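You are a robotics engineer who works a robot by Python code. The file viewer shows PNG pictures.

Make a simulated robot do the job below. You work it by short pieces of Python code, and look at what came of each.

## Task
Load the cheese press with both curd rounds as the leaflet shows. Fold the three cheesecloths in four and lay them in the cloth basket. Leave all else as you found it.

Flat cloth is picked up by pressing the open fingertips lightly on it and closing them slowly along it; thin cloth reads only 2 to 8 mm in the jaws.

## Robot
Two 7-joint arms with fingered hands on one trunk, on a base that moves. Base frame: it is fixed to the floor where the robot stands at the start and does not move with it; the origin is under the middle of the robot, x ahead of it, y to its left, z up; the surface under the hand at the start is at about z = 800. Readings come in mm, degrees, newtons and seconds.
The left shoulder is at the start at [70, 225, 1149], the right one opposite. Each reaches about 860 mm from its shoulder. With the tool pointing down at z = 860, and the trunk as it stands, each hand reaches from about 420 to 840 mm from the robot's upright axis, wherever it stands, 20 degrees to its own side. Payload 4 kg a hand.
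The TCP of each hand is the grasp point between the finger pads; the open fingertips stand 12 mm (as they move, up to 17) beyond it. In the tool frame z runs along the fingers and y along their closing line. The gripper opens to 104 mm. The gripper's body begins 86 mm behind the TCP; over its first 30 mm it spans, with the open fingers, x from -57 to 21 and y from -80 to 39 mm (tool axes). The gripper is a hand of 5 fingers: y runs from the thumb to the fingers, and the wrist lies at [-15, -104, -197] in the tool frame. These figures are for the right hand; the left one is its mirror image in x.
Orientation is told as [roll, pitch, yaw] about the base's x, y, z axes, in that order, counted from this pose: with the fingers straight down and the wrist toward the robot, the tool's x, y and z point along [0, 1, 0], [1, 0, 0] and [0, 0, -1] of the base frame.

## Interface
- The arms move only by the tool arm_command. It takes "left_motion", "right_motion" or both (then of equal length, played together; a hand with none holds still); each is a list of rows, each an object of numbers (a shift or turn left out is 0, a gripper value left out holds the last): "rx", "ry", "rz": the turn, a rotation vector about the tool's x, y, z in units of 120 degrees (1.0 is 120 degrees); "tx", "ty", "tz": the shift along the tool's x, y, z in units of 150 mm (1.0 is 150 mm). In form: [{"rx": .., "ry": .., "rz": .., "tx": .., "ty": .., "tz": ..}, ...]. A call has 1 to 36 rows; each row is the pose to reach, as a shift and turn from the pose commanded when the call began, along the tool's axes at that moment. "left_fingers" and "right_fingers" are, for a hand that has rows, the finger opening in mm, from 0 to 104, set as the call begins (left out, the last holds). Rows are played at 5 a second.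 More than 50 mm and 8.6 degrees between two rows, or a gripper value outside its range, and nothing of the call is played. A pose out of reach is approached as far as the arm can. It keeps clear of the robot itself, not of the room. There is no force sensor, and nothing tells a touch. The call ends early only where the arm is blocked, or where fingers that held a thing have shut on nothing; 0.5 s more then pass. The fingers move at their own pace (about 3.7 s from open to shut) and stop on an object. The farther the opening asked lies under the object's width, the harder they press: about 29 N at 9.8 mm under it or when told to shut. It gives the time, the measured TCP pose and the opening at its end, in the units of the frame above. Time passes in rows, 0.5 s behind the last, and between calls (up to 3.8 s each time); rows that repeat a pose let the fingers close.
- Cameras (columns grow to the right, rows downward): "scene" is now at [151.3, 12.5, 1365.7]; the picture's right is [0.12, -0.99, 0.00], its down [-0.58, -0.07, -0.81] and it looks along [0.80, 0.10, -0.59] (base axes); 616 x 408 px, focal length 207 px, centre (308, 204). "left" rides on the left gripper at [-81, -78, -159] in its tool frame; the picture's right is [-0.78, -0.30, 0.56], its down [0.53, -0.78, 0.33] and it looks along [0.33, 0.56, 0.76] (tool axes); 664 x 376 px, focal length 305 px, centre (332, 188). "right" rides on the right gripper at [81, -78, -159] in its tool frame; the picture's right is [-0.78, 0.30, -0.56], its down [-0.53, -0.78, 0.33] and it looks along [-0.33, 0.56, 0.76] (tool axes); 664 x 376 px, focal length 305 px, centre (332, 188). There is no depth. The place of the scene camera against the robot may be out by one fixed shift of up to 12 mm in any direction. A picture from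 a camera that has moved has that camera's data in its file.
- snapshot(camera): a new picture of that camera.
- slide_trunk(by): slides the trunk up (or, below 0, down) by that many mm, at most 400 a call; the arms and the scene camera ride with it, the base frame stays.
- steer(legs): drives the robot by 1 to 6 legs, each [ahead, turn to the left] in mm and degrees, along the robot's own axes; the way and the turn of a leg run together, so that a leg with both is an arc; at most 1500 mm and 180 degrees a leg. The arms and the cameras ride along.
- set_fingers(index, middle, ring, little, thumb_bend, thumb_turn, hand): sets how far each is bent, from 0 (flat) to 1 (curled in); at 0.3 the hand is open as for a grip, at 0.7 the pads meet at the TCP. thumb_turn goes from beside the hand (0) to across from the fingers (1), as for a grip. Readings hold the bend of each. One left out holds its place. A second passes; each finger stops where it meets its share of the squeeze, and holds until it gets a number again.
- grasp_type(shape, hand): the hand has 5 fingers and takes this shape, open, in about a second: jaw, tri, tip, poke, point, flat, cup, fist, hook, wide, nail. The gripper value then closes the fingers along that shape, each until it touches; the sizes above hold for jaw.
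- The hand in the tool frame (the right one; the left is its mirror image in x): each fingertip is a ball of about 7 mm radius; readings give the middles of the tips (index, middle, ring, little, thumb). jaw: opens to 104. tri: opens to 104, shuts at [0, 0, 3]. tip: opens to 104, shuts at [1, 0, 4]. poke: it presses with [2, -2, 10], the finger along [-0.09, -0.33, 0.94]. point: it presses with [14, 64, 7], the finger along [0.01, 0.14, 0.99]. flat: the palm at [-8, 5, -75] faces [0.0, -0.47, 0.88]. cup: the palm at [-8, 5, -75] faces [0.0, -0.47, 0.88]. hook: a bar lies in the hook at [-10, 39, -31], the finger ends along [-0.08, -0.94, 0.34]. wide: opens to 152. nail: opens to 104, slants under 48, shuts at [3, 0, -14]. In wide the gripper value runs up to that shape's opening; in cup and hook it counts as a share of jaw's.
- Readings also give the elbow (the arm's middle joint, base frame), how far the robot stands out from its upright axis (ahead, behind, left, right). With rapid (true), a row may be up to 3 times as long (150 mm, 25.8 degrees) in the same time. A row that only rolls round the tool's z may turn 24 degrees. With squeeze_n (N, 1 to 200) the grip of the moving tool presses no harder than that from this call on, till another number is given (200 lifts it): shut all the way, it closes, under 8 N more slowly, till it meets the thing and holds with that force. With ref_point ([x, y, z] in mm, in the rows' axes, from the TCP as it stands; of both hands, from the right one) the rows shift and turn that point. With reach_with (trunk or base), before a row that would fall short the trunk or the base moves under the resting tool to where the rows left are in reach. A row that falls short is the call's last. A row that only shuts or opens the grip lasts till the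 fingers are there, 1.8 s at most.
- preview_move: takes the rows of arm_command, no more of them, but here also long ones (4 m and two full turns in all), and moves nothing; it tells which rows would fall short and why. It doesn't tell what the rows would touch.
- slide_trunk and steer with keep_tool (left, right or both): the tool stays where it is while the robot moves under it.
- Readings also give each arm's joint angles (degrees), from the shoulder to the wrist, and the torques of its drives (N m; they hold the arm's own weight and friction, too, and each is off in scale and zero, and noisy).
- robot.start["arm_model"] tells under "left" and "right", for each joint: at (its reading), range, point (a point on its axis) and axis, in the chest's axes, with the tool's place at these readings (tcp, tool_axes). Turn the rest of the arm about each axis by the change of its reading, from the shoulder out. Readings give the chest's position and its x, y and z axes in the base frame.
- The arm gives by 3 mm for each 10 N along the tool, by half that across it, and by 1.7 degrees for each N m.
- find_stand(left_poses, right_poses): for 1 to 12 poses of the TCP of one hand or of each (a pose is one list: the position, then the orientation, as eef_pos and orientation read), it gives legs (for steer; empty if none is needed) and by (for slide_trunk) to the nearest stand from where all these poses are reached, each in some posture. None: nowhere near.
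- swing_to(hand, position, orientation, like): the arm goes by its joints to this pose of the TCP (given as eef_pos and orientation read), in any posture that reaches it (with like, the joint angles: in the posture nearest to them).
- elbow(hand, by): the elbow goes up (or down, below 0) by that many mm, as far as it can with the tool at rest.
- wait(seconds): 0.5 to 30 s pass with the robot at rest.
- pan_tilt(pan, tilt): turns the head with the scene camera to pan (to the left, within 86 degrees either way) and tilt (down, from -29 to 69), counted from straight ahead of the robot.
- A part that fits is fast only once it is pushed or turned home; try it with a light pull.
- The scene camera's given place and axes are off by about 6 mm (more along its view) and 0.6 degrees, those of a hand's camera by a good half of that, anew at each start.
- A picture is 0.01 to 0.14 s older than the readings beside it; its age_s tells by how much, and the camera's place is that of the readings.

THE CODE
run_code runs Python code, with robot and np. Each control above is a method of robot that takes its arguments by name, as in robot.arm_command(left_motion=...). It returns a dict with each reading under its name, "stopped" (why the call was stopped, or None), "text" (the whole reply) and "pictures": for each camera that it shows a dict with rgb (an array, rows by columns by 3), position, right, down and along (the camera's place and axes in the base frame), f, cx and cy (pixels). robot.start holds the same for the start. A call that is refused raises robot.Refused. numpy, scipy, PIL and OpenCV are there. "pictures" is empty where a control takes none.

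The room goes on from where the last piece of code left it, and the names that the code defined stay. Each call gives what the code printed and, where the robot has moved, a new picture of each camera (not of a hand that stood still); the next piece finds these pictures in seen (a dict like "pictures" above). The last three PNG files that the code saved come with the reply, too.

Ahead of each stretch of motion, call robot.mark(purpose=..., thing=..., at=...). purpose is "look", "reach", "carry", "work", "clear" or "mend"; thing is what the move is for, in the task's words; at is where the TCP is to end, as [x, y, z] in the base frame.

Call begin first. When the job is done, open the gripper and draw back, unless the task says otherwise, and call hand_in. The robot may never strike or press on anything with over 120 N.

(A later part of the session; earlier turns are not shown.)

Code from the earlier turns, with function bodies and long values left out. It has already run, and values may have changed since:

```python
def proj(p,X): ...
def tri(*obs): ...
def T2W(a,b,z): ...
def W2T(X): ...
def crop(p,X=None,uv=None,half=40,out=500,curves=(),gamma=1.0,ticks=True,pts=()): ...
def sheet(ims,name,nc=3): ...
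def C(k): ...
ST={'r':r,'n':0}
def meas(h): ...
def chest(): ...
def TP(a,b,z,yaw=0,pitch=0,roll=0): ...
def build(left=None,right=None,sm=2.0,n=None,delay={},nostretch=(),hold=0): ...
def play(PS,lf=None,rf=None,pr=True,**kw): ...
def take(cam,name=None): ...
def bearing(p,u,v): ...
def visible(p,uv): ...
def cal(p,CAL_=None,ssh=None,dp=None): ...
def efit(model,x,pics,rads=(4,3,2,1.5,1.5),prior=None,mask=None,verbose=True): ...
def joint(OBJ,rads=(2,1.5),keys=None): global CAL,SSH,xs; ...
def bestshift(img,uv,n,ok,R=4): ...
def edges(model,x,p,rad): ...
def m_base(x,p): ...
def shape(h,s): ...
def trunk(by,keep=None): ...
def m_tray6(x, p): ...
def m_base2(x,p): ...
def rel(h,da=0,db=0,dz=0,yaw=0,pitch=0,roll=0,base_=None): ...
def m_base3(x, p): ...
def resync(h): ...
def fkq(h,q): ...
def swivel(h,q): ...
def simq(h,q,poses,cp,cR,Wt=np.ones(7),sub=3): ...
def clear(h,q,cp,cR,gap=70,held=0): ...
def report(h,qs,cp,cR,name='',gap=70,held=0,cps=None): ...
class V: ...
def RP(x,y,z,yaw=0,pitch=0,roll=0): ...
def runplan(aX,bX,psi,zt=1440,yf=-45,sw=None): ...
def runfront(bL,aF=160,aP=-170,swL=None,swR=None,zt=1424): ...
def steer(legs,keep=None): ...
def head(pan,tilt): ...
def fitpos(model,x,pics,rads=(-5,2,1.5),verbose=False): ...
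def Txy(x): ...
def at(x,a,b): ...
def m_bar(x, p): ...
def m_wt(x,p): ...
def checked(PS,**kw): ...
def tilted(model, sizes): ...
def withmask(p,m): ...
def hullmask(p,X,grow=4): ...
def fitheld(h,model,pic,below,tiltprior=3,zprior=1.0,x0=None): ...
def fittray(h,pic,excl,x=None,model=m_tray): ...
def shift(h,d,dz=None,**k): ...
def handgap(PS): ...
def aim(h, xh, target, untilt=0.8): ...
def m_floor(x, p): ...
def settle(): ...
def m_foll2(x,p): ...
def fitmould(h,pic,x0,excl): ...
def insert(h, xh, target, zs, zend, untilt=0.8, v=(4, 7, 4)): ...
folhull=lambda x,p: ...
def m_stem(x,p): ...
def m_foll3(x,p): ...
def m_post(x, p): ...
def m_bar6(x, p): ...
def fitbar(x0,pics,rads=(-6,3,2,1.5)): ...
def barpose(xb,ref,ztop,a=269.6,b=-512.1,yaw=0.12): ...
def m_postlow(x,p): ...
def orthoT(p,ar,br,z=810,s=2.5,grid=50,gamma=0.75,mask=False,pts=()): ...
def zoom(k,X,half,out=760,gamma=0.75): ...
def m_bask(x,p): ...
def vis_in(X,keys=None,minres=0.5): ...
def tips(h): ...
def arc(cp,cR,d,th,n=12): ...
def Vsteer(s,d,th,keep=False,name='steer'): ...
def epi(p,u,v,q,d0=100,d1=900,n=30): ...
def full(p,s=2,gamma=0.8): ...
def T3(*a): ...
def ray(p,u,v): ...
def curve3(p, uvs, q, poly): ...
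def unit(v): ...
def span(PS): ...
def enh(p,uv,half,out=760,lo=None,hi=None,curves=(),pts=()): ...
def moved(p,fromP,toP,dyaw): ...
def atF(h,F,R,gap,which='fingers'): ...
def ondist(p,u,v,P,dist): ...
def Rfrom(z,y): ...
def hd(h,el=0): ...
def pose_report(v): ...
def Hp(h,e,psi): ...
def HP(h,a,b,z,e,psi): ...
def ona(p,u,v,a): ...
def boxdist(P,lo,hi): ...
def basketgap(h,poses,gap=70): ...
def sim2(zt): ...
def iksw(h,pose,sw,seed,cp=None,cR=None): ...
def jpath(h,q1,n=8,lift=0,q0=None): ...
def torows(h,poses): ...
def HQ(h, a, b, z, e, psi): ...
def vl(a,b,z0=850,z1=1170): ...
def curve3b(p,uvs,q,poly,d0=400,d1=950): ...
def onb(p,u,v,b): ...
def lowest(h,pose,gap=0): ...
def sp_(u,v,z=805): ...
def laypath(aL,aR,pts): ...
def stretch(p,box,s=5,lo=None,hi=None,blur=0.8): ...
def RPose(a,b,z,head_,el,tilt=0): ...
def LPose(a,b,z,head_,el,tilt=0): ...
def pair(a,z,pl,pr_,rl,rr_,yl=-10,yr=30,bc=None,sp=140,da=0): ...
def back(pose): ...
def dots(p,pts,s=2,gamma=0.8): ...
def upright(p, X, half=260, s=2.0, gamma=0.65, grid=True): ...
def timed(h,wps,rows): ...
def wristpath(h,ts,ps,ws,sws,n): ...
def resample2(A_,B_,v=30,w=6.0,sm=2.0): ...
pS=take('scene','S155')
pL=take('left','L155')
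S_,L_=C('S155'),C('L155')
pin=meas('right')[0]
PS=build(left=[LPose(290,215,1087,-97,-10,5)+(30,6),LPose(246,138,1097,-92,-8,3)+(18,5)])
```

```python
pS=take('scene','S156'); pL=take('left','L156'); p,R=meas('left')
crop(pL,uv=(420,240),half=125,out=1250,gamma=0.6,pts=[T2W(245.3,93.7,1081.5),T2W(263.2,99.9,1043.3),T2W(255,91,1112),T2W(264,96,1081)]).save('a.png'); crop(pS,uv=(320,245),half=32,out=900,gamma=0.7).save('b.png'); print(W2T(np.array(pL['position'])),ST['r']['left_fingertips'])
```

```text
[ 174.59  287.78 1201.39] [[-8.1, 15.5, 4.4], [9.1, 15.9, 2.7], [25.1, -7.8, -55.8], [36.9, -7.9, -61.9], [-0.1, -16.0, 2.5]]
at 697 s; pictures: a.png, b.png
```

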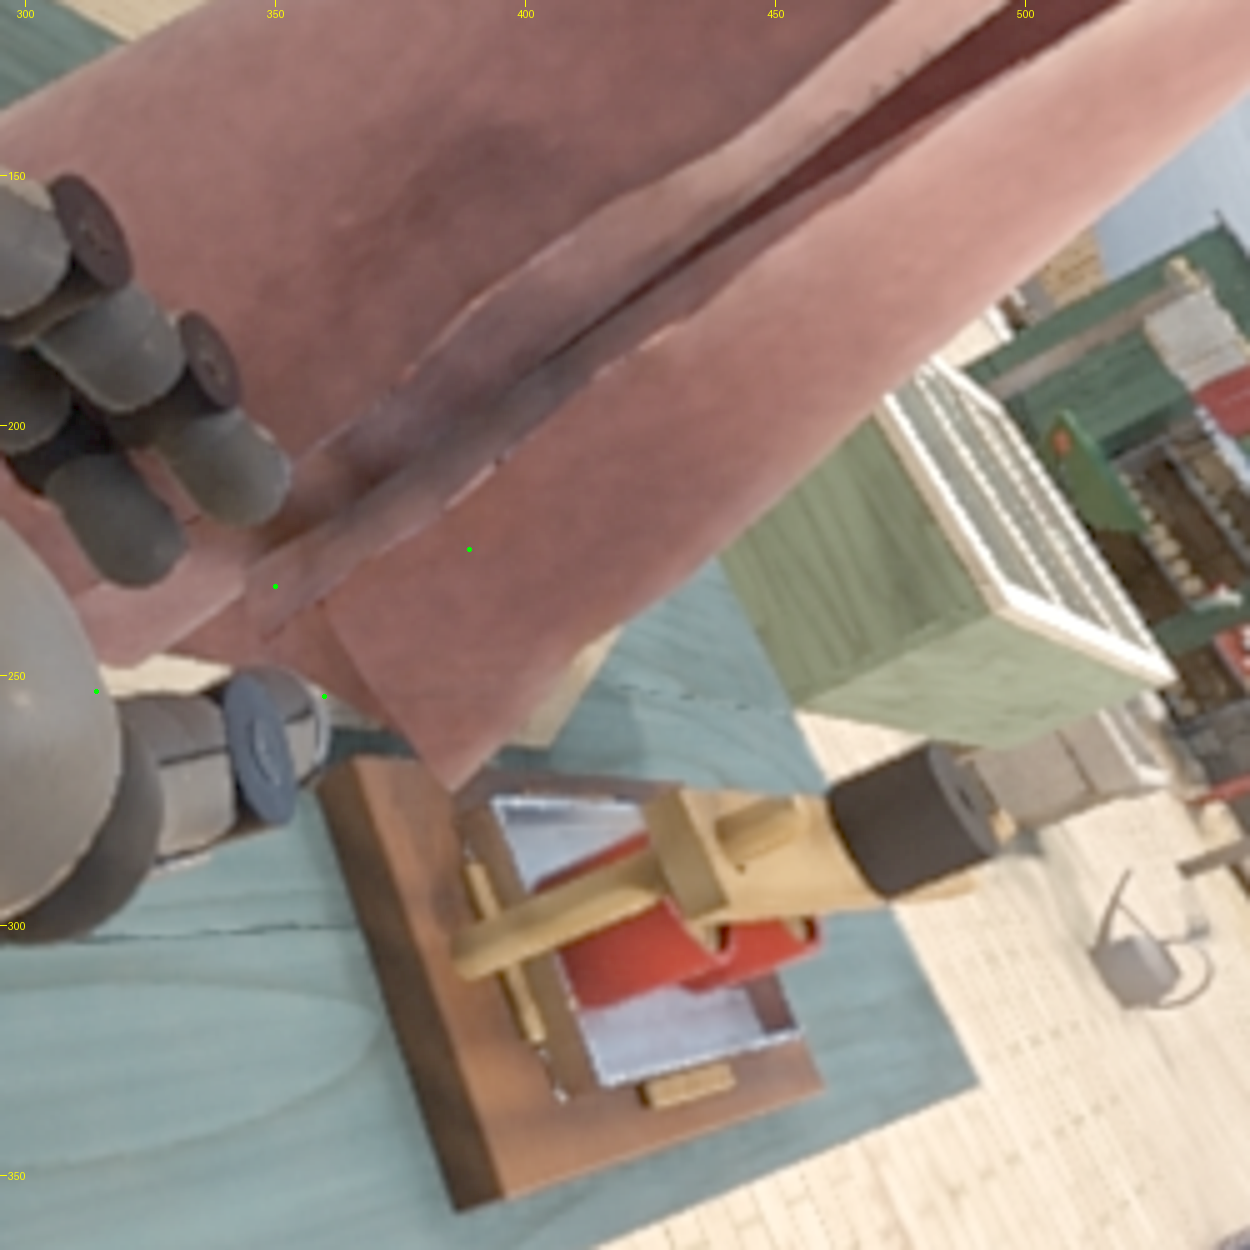

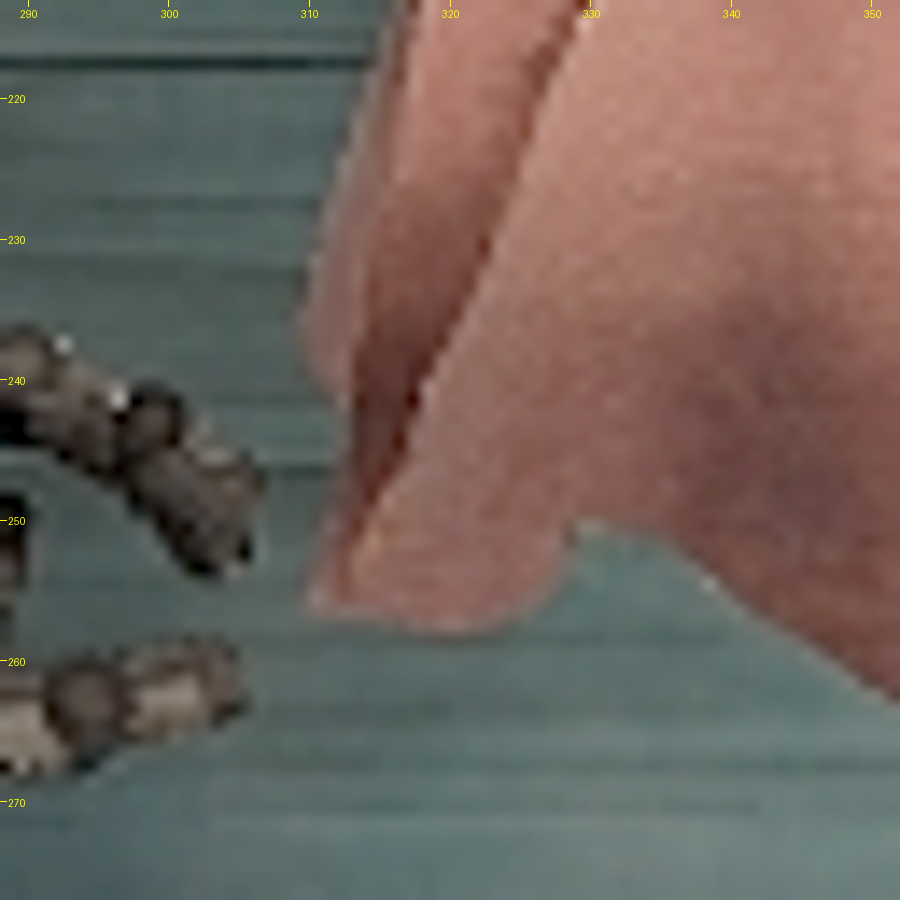

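```python
pS=take('scene','S157'); pL=take('left','L157')
sheet([stretch(pL,(300,170,420,290),8,40,150,0.5),stretch(pS,(302,228,342,268),24,30,170,0.3)],'a.png',2)
crop(pL,uv=(360,230),half=60,out=1200,gamma=0.6).save('b.png'); crop(pS,uv=(322,248),half=20,out=900,gamma=0.7).save('c.png')
```

```text
at 697 s; pictures: a.png, b.png, c.png
```

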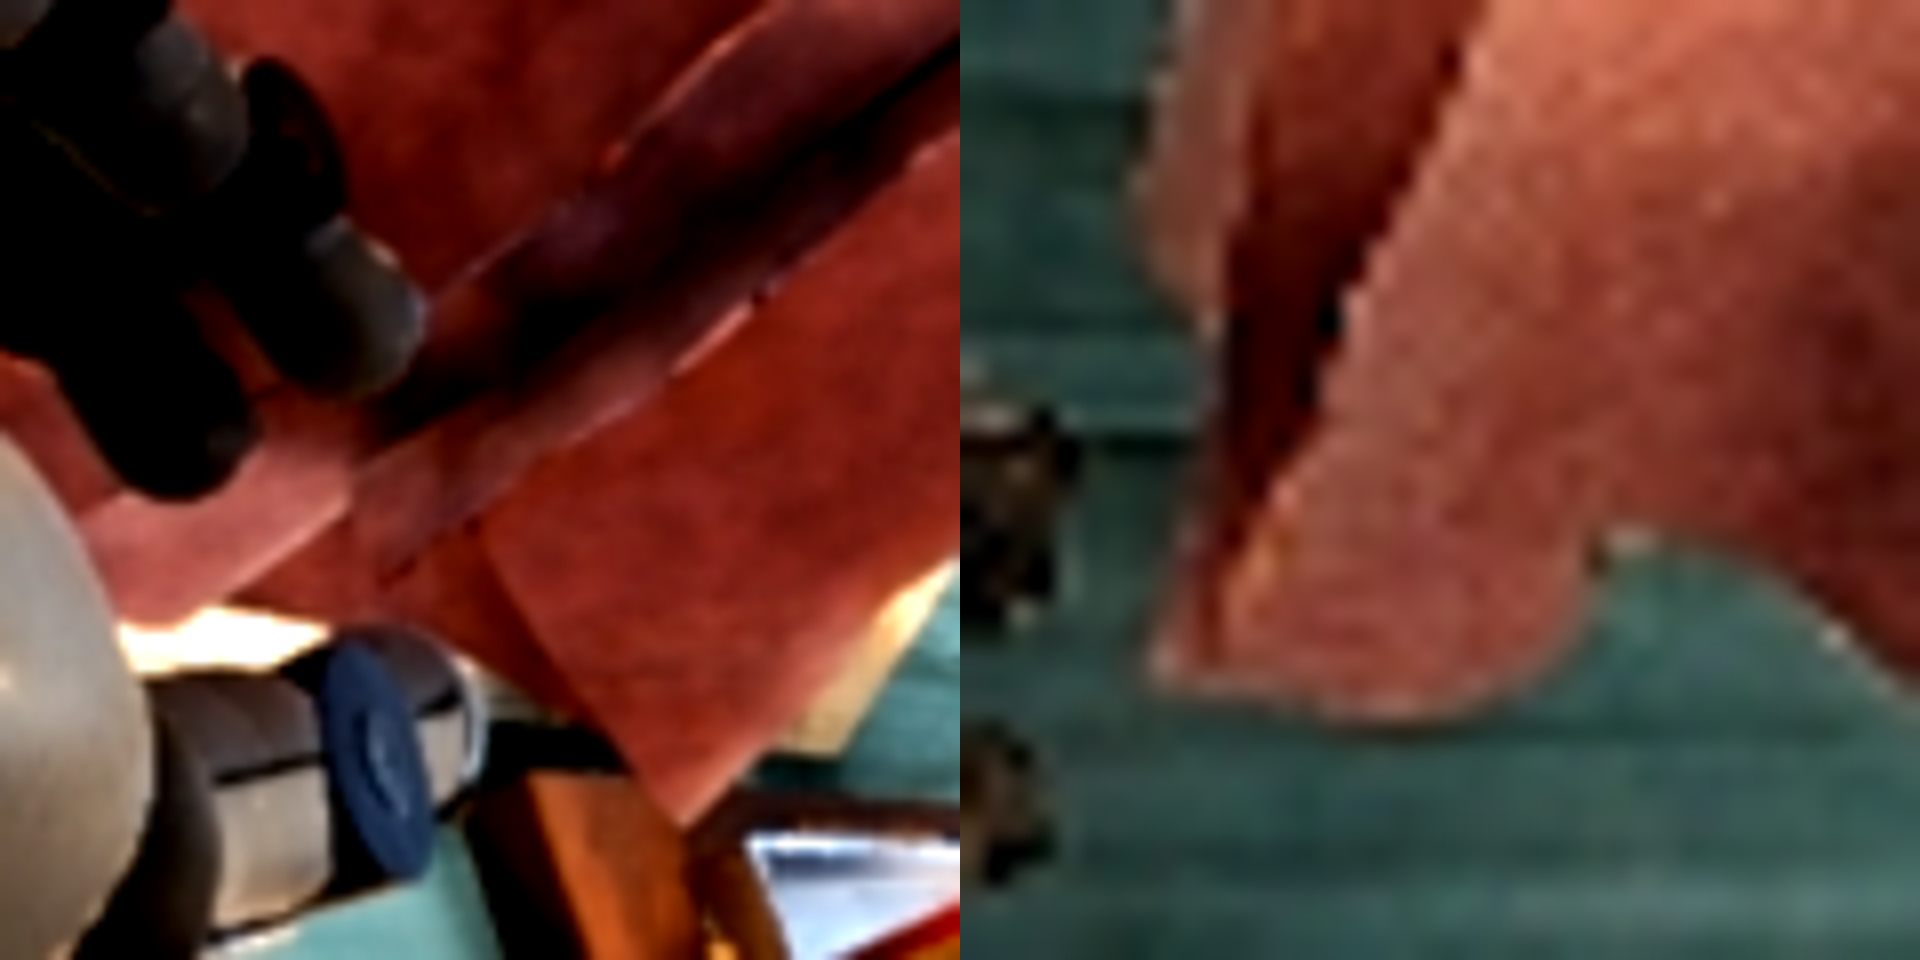

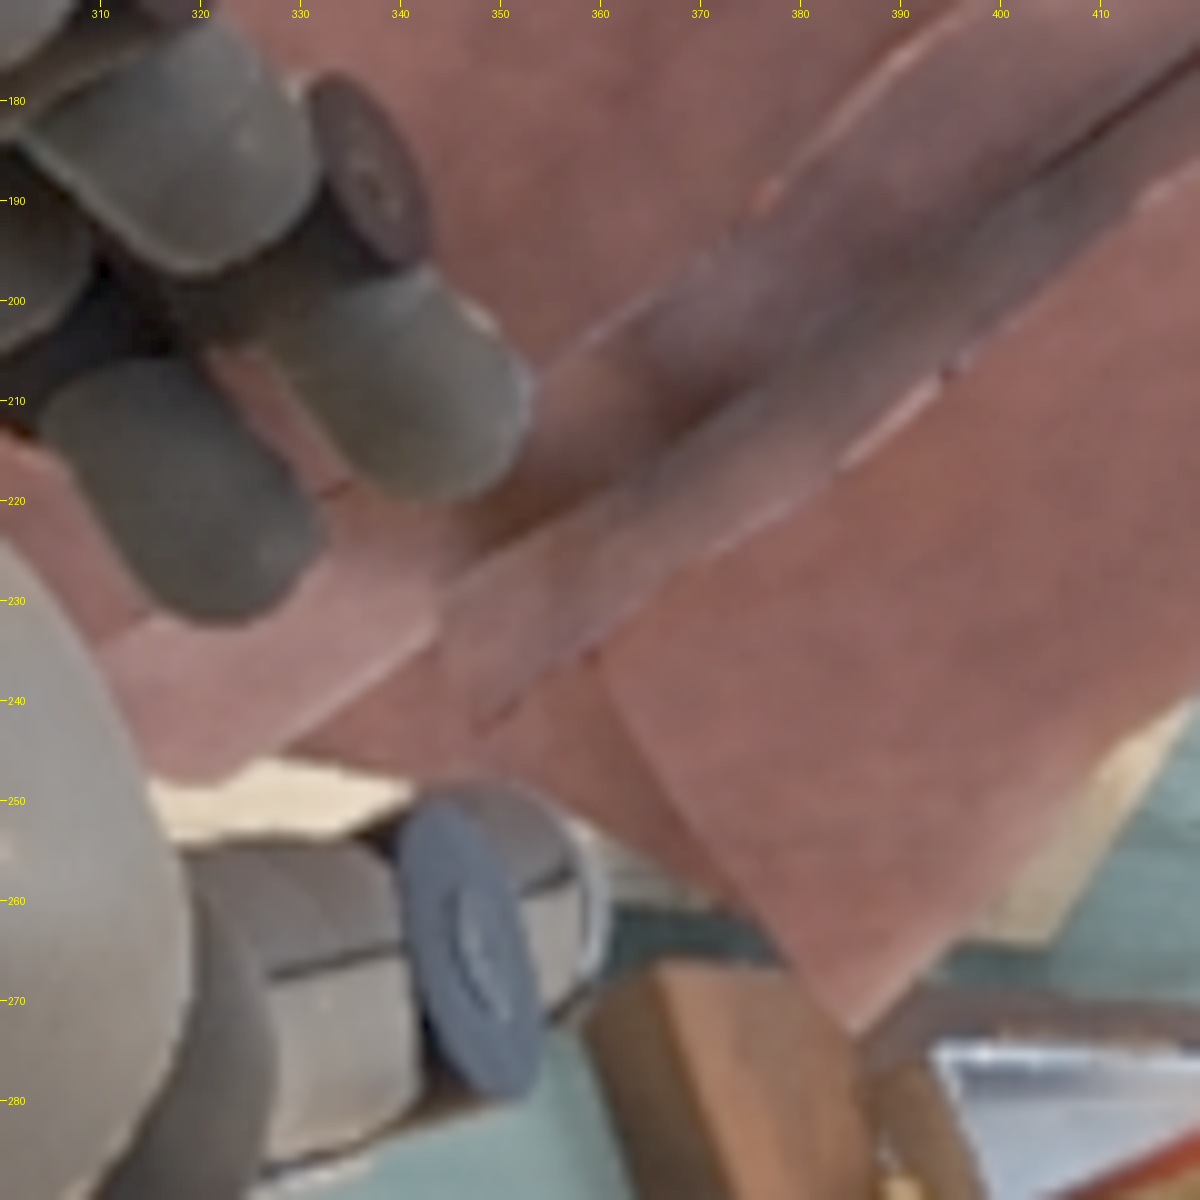

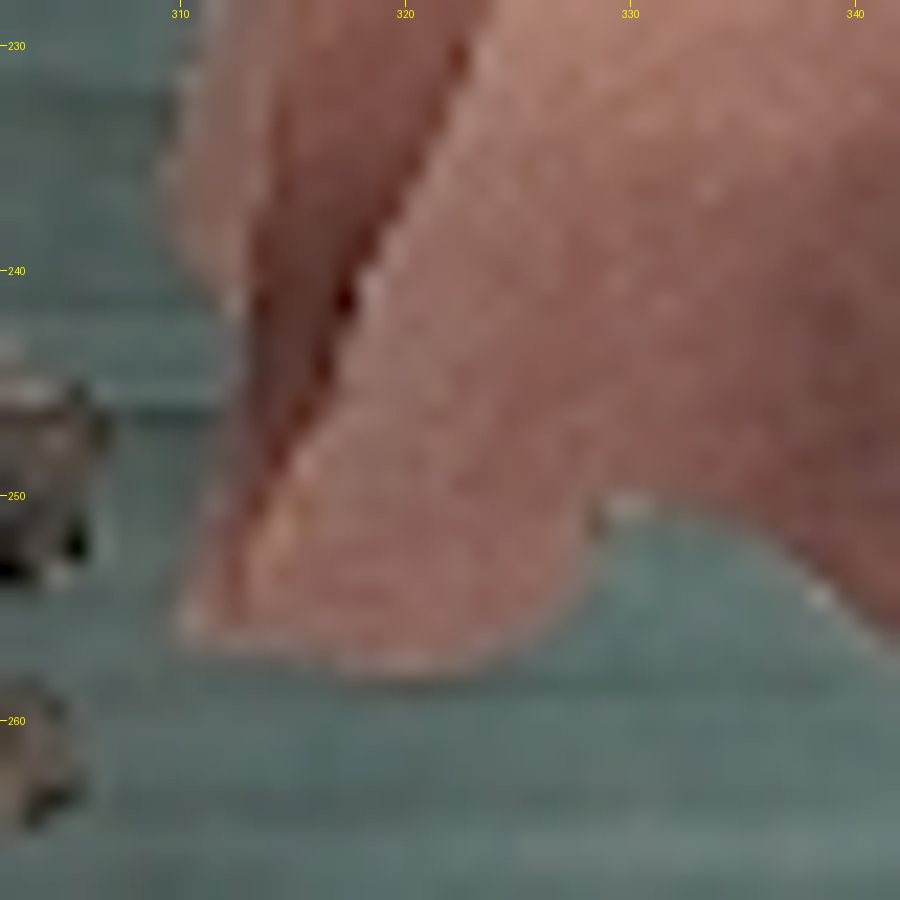

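```python
S_,L_=C('S157'),C('L157')
X,res=T3((S_,312.7,255.3),(L_,343,229.5)); print('F',np.round(X,1),res,round(np.linalg.norm(T2W(*X)-pin)))
print('F edge'); curve3b(L_,[(343,229.5),(352,223.5),(365,215.5),(380,205),(400,190),(420,176)],S_,[(312.5,258),(312.7,255.3),(313,252),(315.2,248),(318,241),(323,230),(329,214)],150,300)
print('F hem',T3((S_,321,258.3),(L_,347.5,243)))
print('N edge'); curve3b(L_,[(311,233.5),(333,219),(355,206.5),(375,191),(392,175)],S_,[(310,256),(311.3,250),(312.7,244),(313,238),(314.3,228),(317,210)],150,330)
print('N hem',T3((S_,318,257.5),(L_,320,248)))
```

```text
F [ 259.1  109.9 1083.2] 5.0 309
F edge
(343, 229.5) [ 263.2  108.7 1083.8] 0.03
(352, 223.5) [ 264.5  106.4 1091.6] 0.02
(365, 215.5) [ 266.1  102.9 1102.4] 0.01
(380, 205) [ 268.2   99.8 1115.5] 0.05
(400, 190) [ 272.3   94.8 1132.4] 0.08
(420, 176) [ 275.5   90.1 1148.7] 0.04
F hem (array([ 257.89,   87.89, 1068.86]), np.float64(4.2))
N edge
(311, 233.5) [ 272.1  115.2 1058. ] 0.05
(333, 219) [ 273.3  112.6 1080.6] 0.05
(355, 206.5) [ 272.9  110.5 1101.4] 0.06
(375, 191) [ 275.   109.3 1120.5] 0.02
(392, 175) [ 278.5  108.5 1136.7] 0.01
N hem (array([ 267.54,   94.44, 1046.46]), np.float64(0.5))
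at 697 s; pictures: none, as the robot has not moved
```

```python
PS=build(left=[LPose(240,132,1060,-98,-6,3)+(16,4),LPose(241,101,1054,-101,-5,2)+(14,4),LPose(265,98,1054,-101,-5,2)+(10,4)],sm=1.5)
checked(PS,lf=26)
```

```text
left(9)      arm leaf 509 post 616 | hand leaf 304 post 428 wall 627 | marg 21 J4 | L 342-413 | sw 55..83 end 83 [ 40  47 -89 107  62  17  72]
t 698.9 chest [-161.4, 86.3, 1373.1] hd 12.90
left T [ 265.5   97.3 1053.9] oriT [-85.    2.1 -10.5] err [ 0.5 -0.7 -0.1] gap 25.4 q [ 38  46 -86 107  60  16  73] elbT [  80  570 1182]
at 699 s; pictures: scene, left
```

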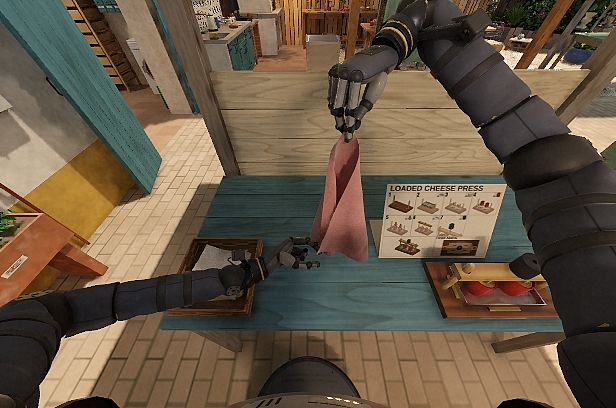

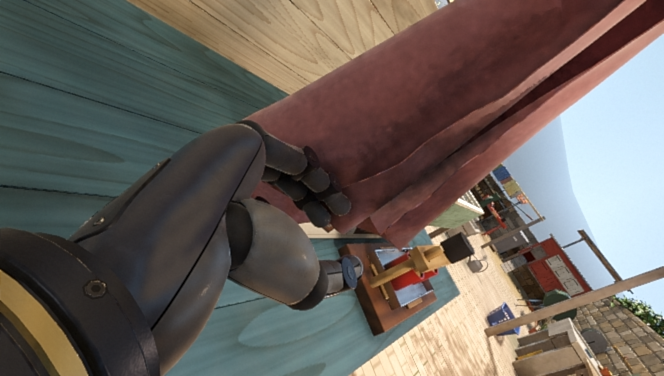

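```python
pS=take('scene','S158'); pL=take('left','L158'); p,R=meas('left')
crop(pL,uv=(380,215),half=90,out=1200,gamma=0.6,pts=[p+R@np.array([-k,0,4.]) for k in (0,20,40,60)]).save('a.png'); crop(pS,uv=(320,250),half=28,out=900,gamma=0.7).save('b.png')
```

```text
at 700 s; pictures: a.png, b.png
```

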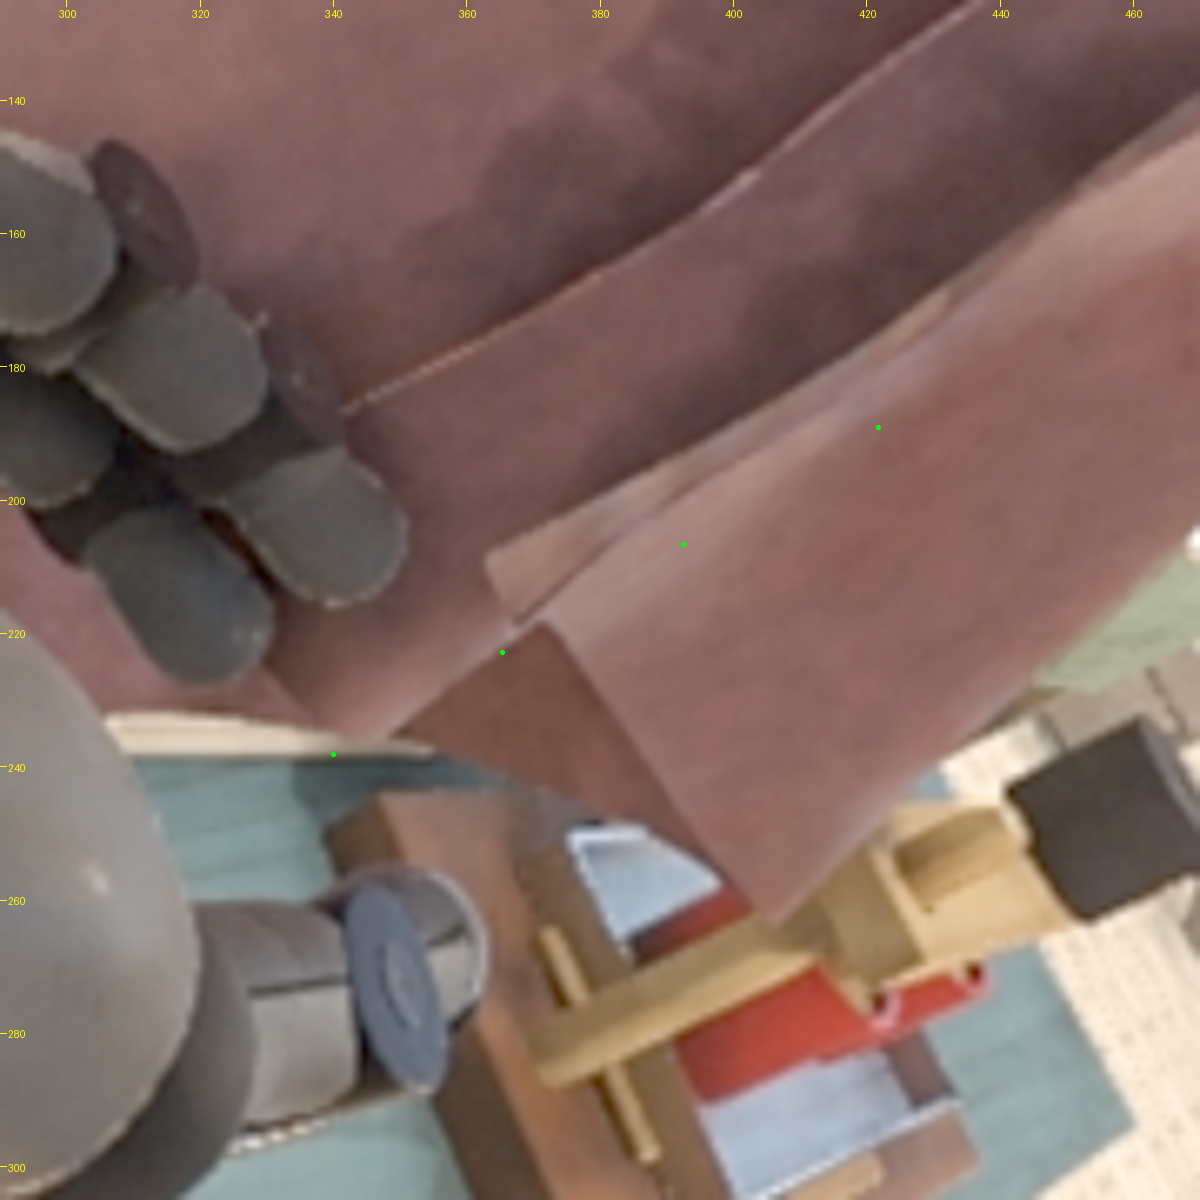

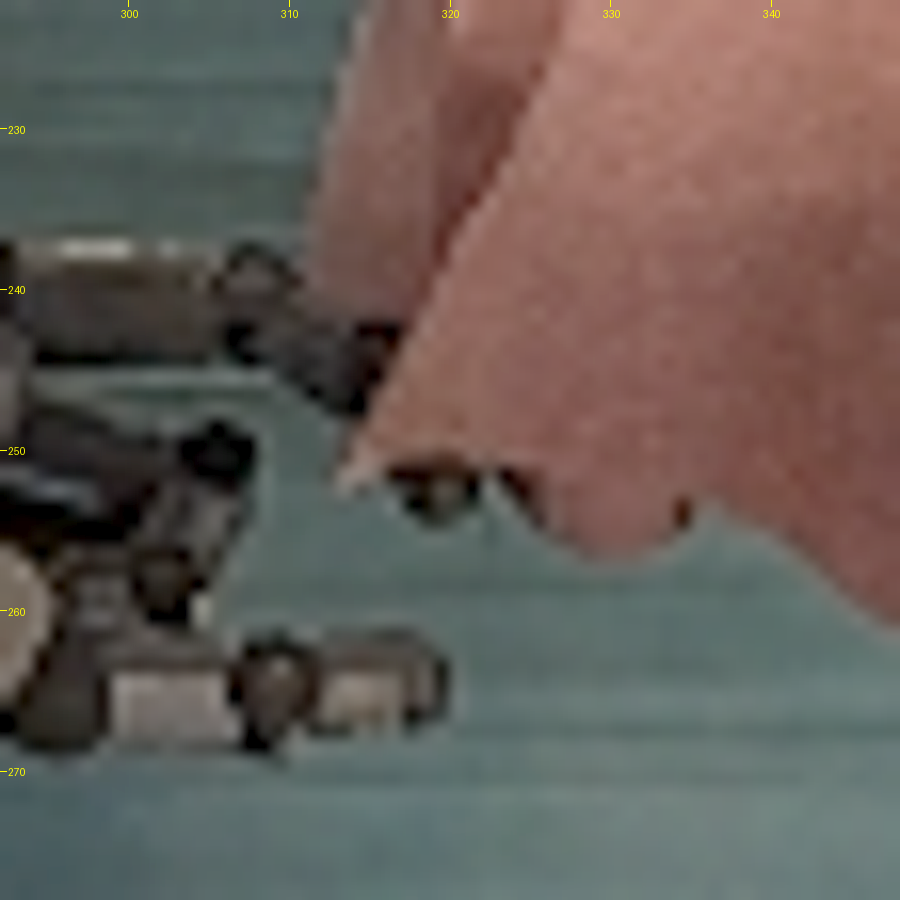

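```python
S_,L_=C('S158'),C('L158'); tips=np.array(ST['r']['left_fingertips'])
for i in (4,1,0): print(i,np.round(proj(S_,p+R@tips[i]),1),np.round(proj(L_,p+R@tips[i]),1),np.round(W2T(p+R@tips[i]),1))
X,res=tri((S_,313,252.3),(L_,362.7,209)); print('F',np.round(W2T(X),1),res,np.round(R.T@(X-p),1))
e=curve3b(L_,[(363,209),(380,200),(400,189),(420,177)],S_,[(312,254),(313,252.3),(316,246),(320,238),(324,229)],120,260); print(np.round((T2W(*e[-1])-p)@R,1))
X,res=tri((S_,321.5,250),(L_,367,218.5)); print('hem',np.round(W2T(X),1),res,np.round(R.T@(X-p),1))
```

```text
4 [316.9 264.8] [349.4 270.1] [ 243.4   98.3 1053.5]
1 [319.2 252.3] [321.1 217.9] [ 284.9   90.7 1044.5]
0 [320.1 249.5] [340.5 206.7] [ 284.6   88.7 1060.8]
F [ 266.3  108.8 1082.4] [array([-0.1, -0.8]), array([0.1, 3.4])] [-27.3  -2.4 -13.9]
(363, 209) [ 268.6  106.6 1082.5] 0.04
(380, 200) [ 268.5  104.2 1093.3] 0.07
(400, 189) [ 268.6  101.5 1105.7] 0.03
(420, 177) [ 269.4   98.3 1117.9] 0.01
[-63.7   1.3  -7.2]
hem [ 271.6   85.8 1074.8] [array([0.1, 1.2]), array([-0. , -4.9])] [-21.9   7.3   8.3]
at 700 s; pictures: none, as the robot has not moved
```

```python
PS=build(left=[LPose(268,93.5,1094,-101,-6,2)+(12,4)],sm=1.5)
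checked(PS)
```

```text
left(5)      arm leaf 509 post 616 | hand leaf 305 post 428 wall 624 | marg 30 J4 | L 384-410 | sw 75..82 end 75 [ 34  48 -77 114  66   6  67]
t 701.4 chest [-161.2, 86.3, 1373.1] hd 12.91
left T [ 268.4   93.2 1093.8] oriT [-84.2   2.  -10.9] err [ 0.4 -0.3 -0.2] gap 25.4 q [ 34  48 -77 113  65   6  68] elbT [  68  576 1180]
at 701 s; pictures: scene, left
```

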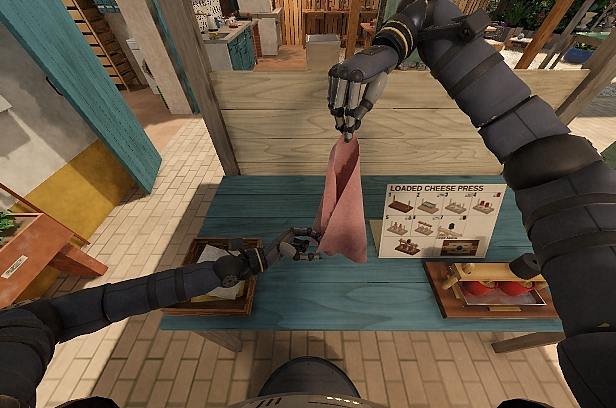

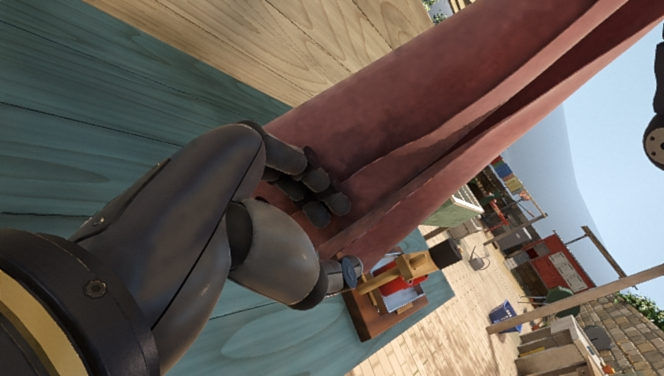

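```python
pS=take('scene','S159'); pL=take('left','L159'); p,R=meas('left')
crop(pL,uv=(355,225),half=75,out=1100,gamma=0.6,pts=[p+R@np.array([0,0,4.])]).save('a.png'); crop(pS,uv=(320,250),half=28,out=900,gamma=0.7).save('b.png')
```

```text
at 702 s; pictures: a.png, b.png
```

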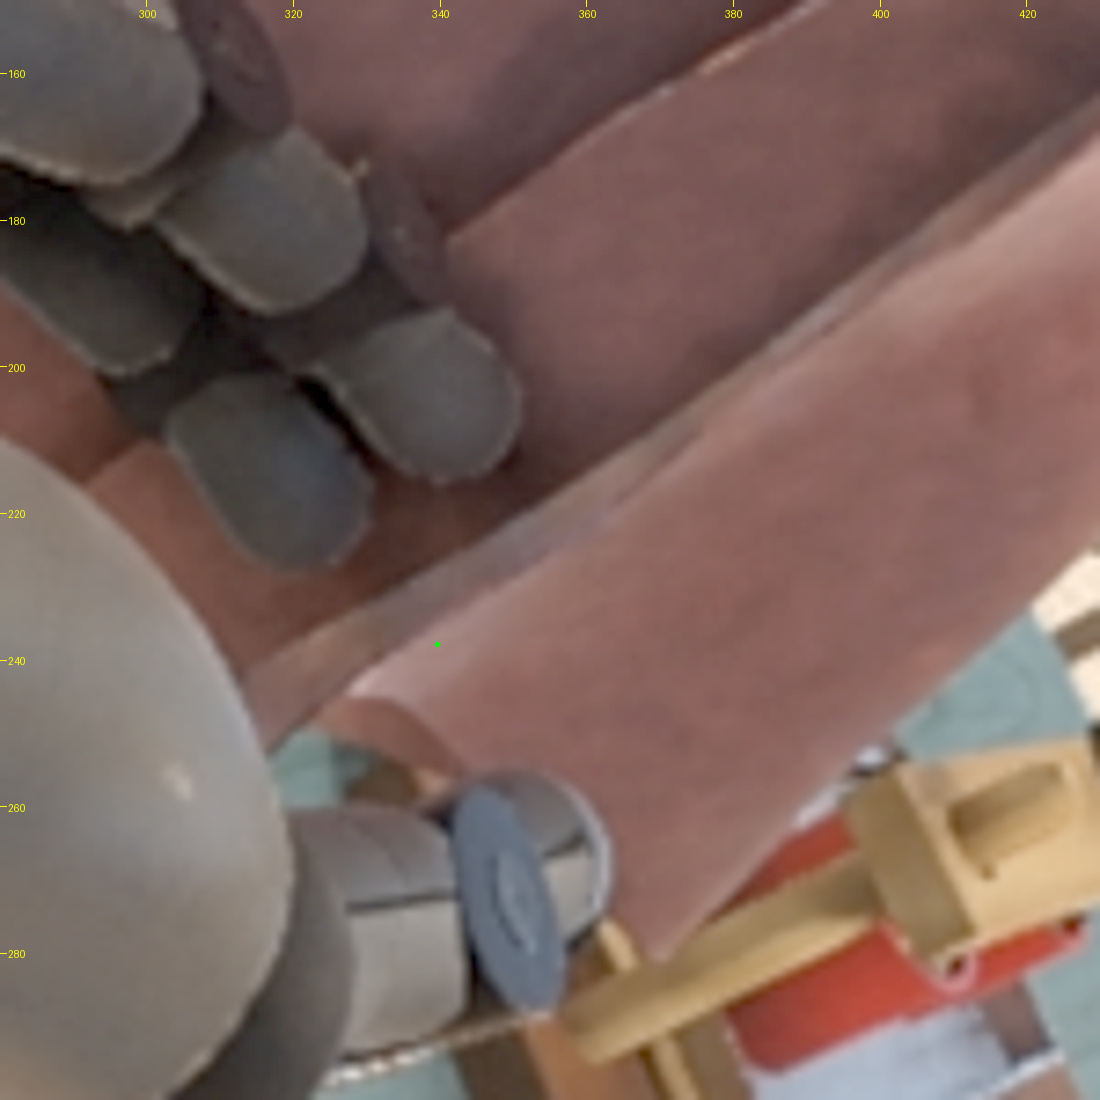

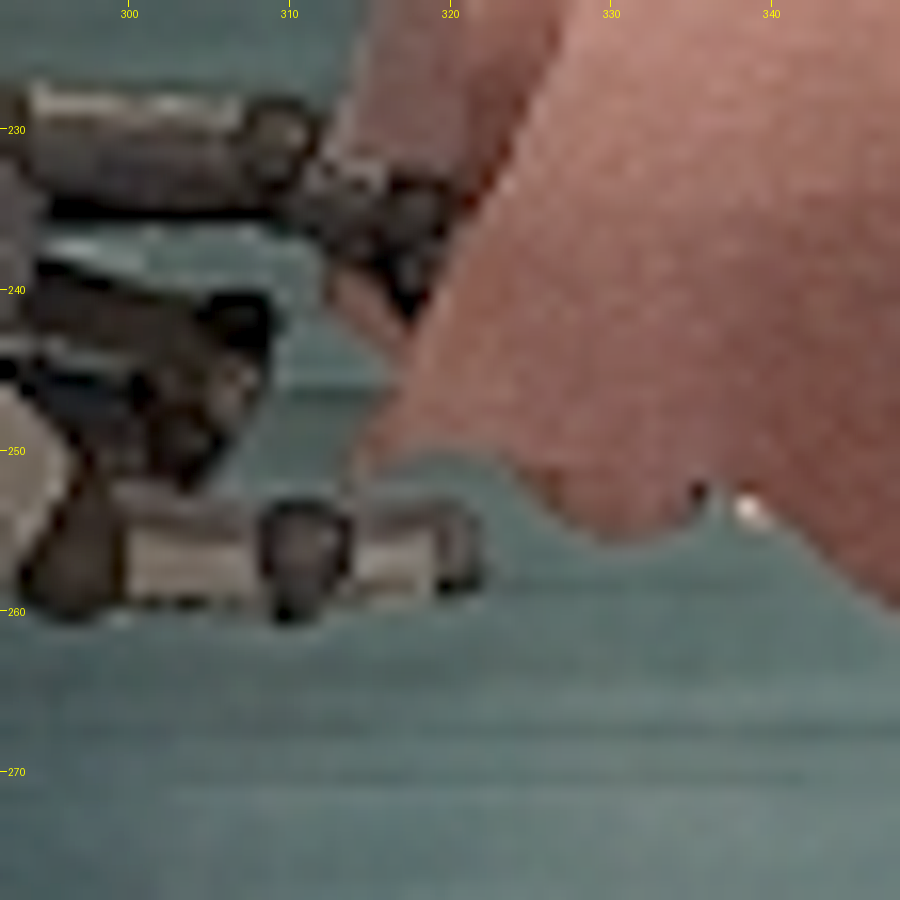

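```python
play({'left':[LPose(268,90.5,1094.5,-101,-6,2)]*6},lf=0,squeeze_n=15); print(ST['r']['left_fingertips'])
```

```text
t 703.8 chest [-161.3, 86.3, 1373.1] hd 12.91
left T [ 268.5   90.4 1094.6] oriT [-84.2   2.  -10.8] err [ 0.5 -0.1  0.1] gap 0.0 q [ 34  47 -76 113  66   6  67] elbT [  66  574 1176]
[[-9.2, 2.1, 4.3], [8.6, 4.2, 4.6], [25.1, -7.8, -55.8], [36.9, -7.9, -61.9], [1.0, -6.7, 4.7]]
at 704 s; pictures: scene, left
```

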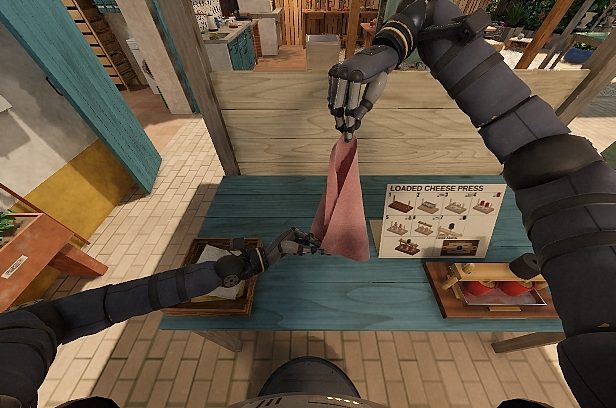

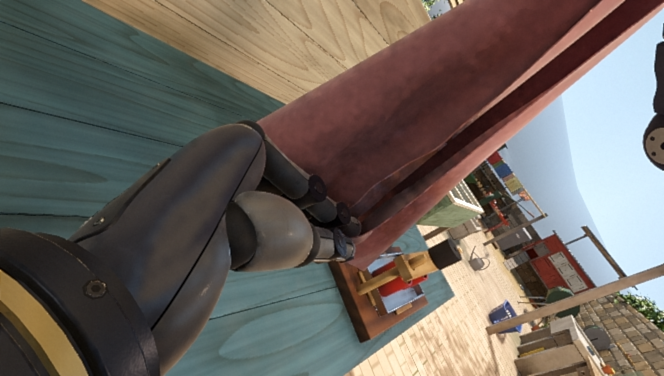

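```python
pS=take('scene','S160'); pL=take('left','L160')
sheet([crop(pL,uv=(355,225),half=75,out=900,gamma=0.6),crop(pS,uv=(320,250),half=28,out=900,gamma=0.7)],'a.png',2); print(np.linalg.norm(meas('left')[0]-meas('right')[0]))
rows=[7,7,7]
wl=[TP(320,215,1135,-12,-6,-62),TP(370,245,1175,-14,-14,-42),TP(390,248,1200,-15,-20,-25)]
wr=[TP(350,15,1325,85,-22,10),TP(380,-40,1250,48,-21,18),TP(390,-58,1200,15,-20,25)]
PS=build(left=timed('left',wl,rows),right=timed('right',wr,rows))
print(len(PS['left']),handgap(PS),np.round([np.linalg.norm(a[0]-b[0]) for a,b in zip(PS['left'],PS['right'])]))
cp,cR=chest()
for h,v in PS.items():
    qs=simq(h,ST['r'][h+'_joint angles'],v,cp,cR,sub=2); report(h,qs,cp,cR,h); print(np.round(np.array(qs)[::4]).astype(int))
print(robot.preview_move(**{h+'_motion':torows(h,v) for h,v in PS.items()})['text'][:300])
```

```text
293.01825881675023
23 214.06324980024897 [290. 283. 276. 270. 268. 268. 272. 275. 275. 275. 276. 279. 283. 288.
 293. 295. 296. 297. 299. 301. 303. 305. 306.]
left         arm leaf 517 post 620 | hand leaf 314 post 434 wall 505 | marg 20 J4 | L 337-382 | sw 74..106 end 101 [ 102   63 -114  124   37  -25   86]
[[  34   48  -75  114   66    5   67]
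 [  55   60  -90  117   62    5   74]
 [  85   66 -115  118   51    6   86]
 [  97   65 -121  119   48   -1   85]
 [ 102   65 -119  120   45  -11   84]
 [ 102   64 -114  123   38  -22   86]]
right        arm leaf 340 post 296 | hand leaf 189 post 311 wall 455 | marg 11 J6 | L 345-543 | sw 61..85 end 85 [ 64  72 -70 122  61 -31  49]
[[  88   26  -57   71  139 -104  -55]
 [  82   38  -57   84  134  -87  -46]
 [  77   51  -58   97  127  -69  -34]
 [  72   61  -61  105  119  -54  -22]
 [  69   68  -66  113  105  -38   -2]
 [  66   72  -70  120   72  -30   38]]
every row is in reach
left fingertips at the last pose, as now bent (base frame): [[324.0, 317.0, 1201.0], [332.0, 333.0, 1195.0], [307.0, 380.0, 1244.0], [307.0, 392.0, 1243.0], [323.0, 328.0, 1194.0]]
right fingertips at the last pose, as now bent (base frame): [[392.0, 41.0, 1201.0], [391.0, 18.0
at 706 s; pictures: scene, a.png
```

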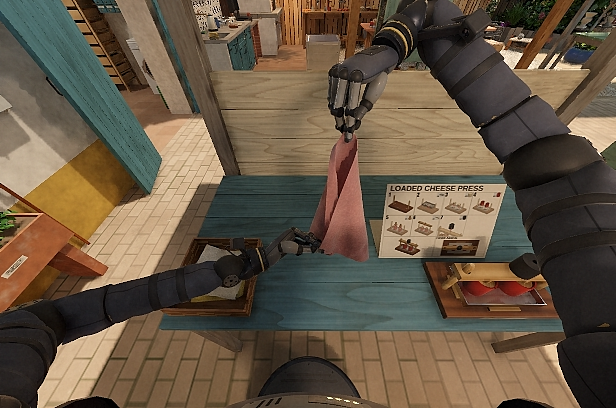

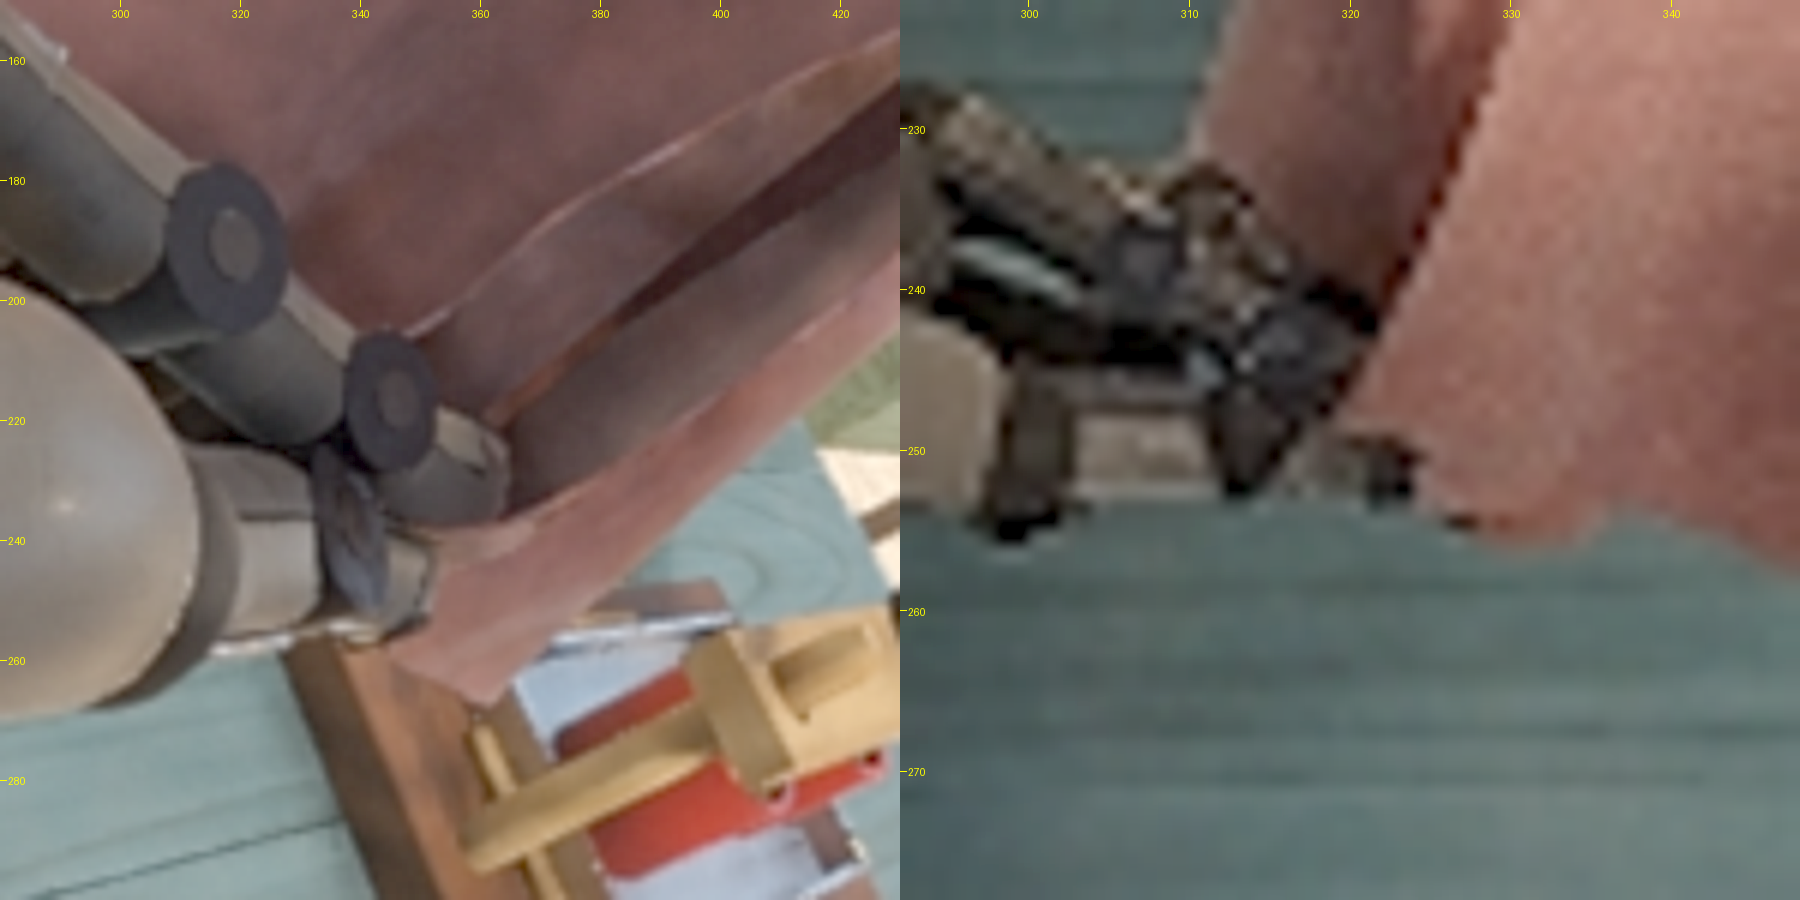

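```python
for w1,w2 in [(TP(330,205,1130,-28,-2,-65),TP(378,243,1172,-22,-10,-42)),(TP(335,200,1128,-32,2,-62),TP(380,243,1172,-22,-5,-40)),(TP(330,205,1130,-22,8,-62),TP(378,243,1172,-16,-5,-40))]:
    wl=[w1,w2,TP(390,250,1200,-15,-18,-25)]; wr[2]=TP(390,-60,1200,15,-18,25)
    PS=build(left=timed('left',wl,rows),right=timed('right',wr,rows))
    qs=simq('left',ST['r']['left_joint angles'],PS['left'],cp,cR,sub=2); report('left',qs,cp,cR,'left'); print(np.round(np.array(qs)[::4]).astype(int).tolist())
```

```text
left         arm leaf 516 post 620 | hand leaf 313 post 433 wall 501 | marg 5 J3 | L 341-431 | sw 77..121 end 116 [ 124   55 -139  123   20  -18  113]
[[37, 48, -79, 113, 65, 6, 69], [79, 53, -118, 109, 44, 21, 101], [101, 51, -136, 103, 29, 29, 116], [112, 53, -140, 108, 25, 17, 116], [120, 54, -142, 114, 22, 3, 115], [123, 55, -140, 121, 20, -14, 113]]
left         arm leaf 516 post 620 | hand leaf 312 post 433 wall 499 | marg -1 J3 | L 341-443 | sw 77..128 end 117 [ 125   54 -141  123   18  -18  116]
[[38, 48, -79, 113, 65, 6, 69], [85, 50, -124, 107, 43, 22, 106], [107, 44, -143, 100, 29, 31, 121], [118, 47, -147, 106, 26, 19, 121], [125, 49, -147, 113, 24, 4, 119], [125, 54, -142, 121, 19, -13, 116]]
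left         arm leaf 517 post 620 | hand leaf 313 post 433 wall 503 | marg 0 J3 | L 341-410 | sw 76..128 end 115 [ 122   56 -137  123   23  -19  109]
[[36, 48, -77, 114, 65, 5, 68], [83, 53, -120, 112, 51, 14, 100], [112, 47, -147, 108, 38, 21, 119], [120, 49, -147, 112, 36, 10, 116], [124, 52, -145, 116, 32, -3, 111], [122, 55, -138, 122, 25, -16, 109]]
at 706 s; pictures: none, as the robot has not moved
```

```python
for w1,w2 in [(TP(320,205,1135,0,-18,-68),TP(372,243,1175,-4,-24,-45)),(TP(320,205,1140,8,-15,-75),TP(372,243,1178,0,-24,-48)),(TP(320,205,1140,0,-25,-78),TP(372,243,1178,-8,-28,-50))]:
    wl=[w1,w2,TP(390,250,1200,-15,-20,-25)]; wr[2]=TP(390,-60,1200,15,-20,25)
    PS=build(left=timed('left',wl,rows),right=timed('right',wr,rows))
    qs=simq('left',ST['r']['left_joint angles'],PS['left'],cp,cR,sub=2); report('left',qs,cp,cR,'left'); print(np.round(np.array(qs)[::4]).astype(int).tolist())
```

```text
left         arm leaf 517 post 619 | hand leaf 313 post 434 wall 505 | marg 19 J4 | L 332-382 | sw 64..73 end 64 [ 40  55 -39 124  53 -50  46]
[[32, 48, -74, 114, 66, 4, 66], [19, 53, -53, 119, 60, -2, 59], [11, 56, -37, 122, 53, -8, 56], [16, 56, -32, 124, 48, -22, 57], [26, 57, -34, 125, 48, -34, 53], [37, 56, -38, 124, 52, -47, 48]]
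left         arm leaf 517 post 618 | hand leaf 314 post 434 wall 505 | marg 18 J4 | L 326-381 | sw 56..72 end 60 [ 37  52 -35 124  53 -53  43]
[[31, 47, -73, 114, 66, 4, 66], [9, 48, -43, 120, 58, -5, 59], [0, 46, -25, 124, 49, -12, 58], [8, 49, -23, 126, 45, -25, 57], [20, 52, -27, 126, 47, -37, 52], [34, 53, -33, 124, 52, -49, 45]]
left         arm leaf 517 post 618 | hand leaf 313 post 434 wall 505 | marg 20 J4 | L 337-383 | sw 70..87 end 70 [ 47  59 -48 124  53 -45  51]
[[33, 48, -75, 114, 65, 6, 66], [32, 56, -72, 115, 60, 15, 62], [33, 63, -68, 115, 57, 20, 57], [33, 65, -57, 119, 62, 2, 49], [35, 63, -47, 121, 56, -19, 51], [44, 60, -48, 124, 53, -40, 51]]
at 706 s; pictures: none, as the robot has not moved
```

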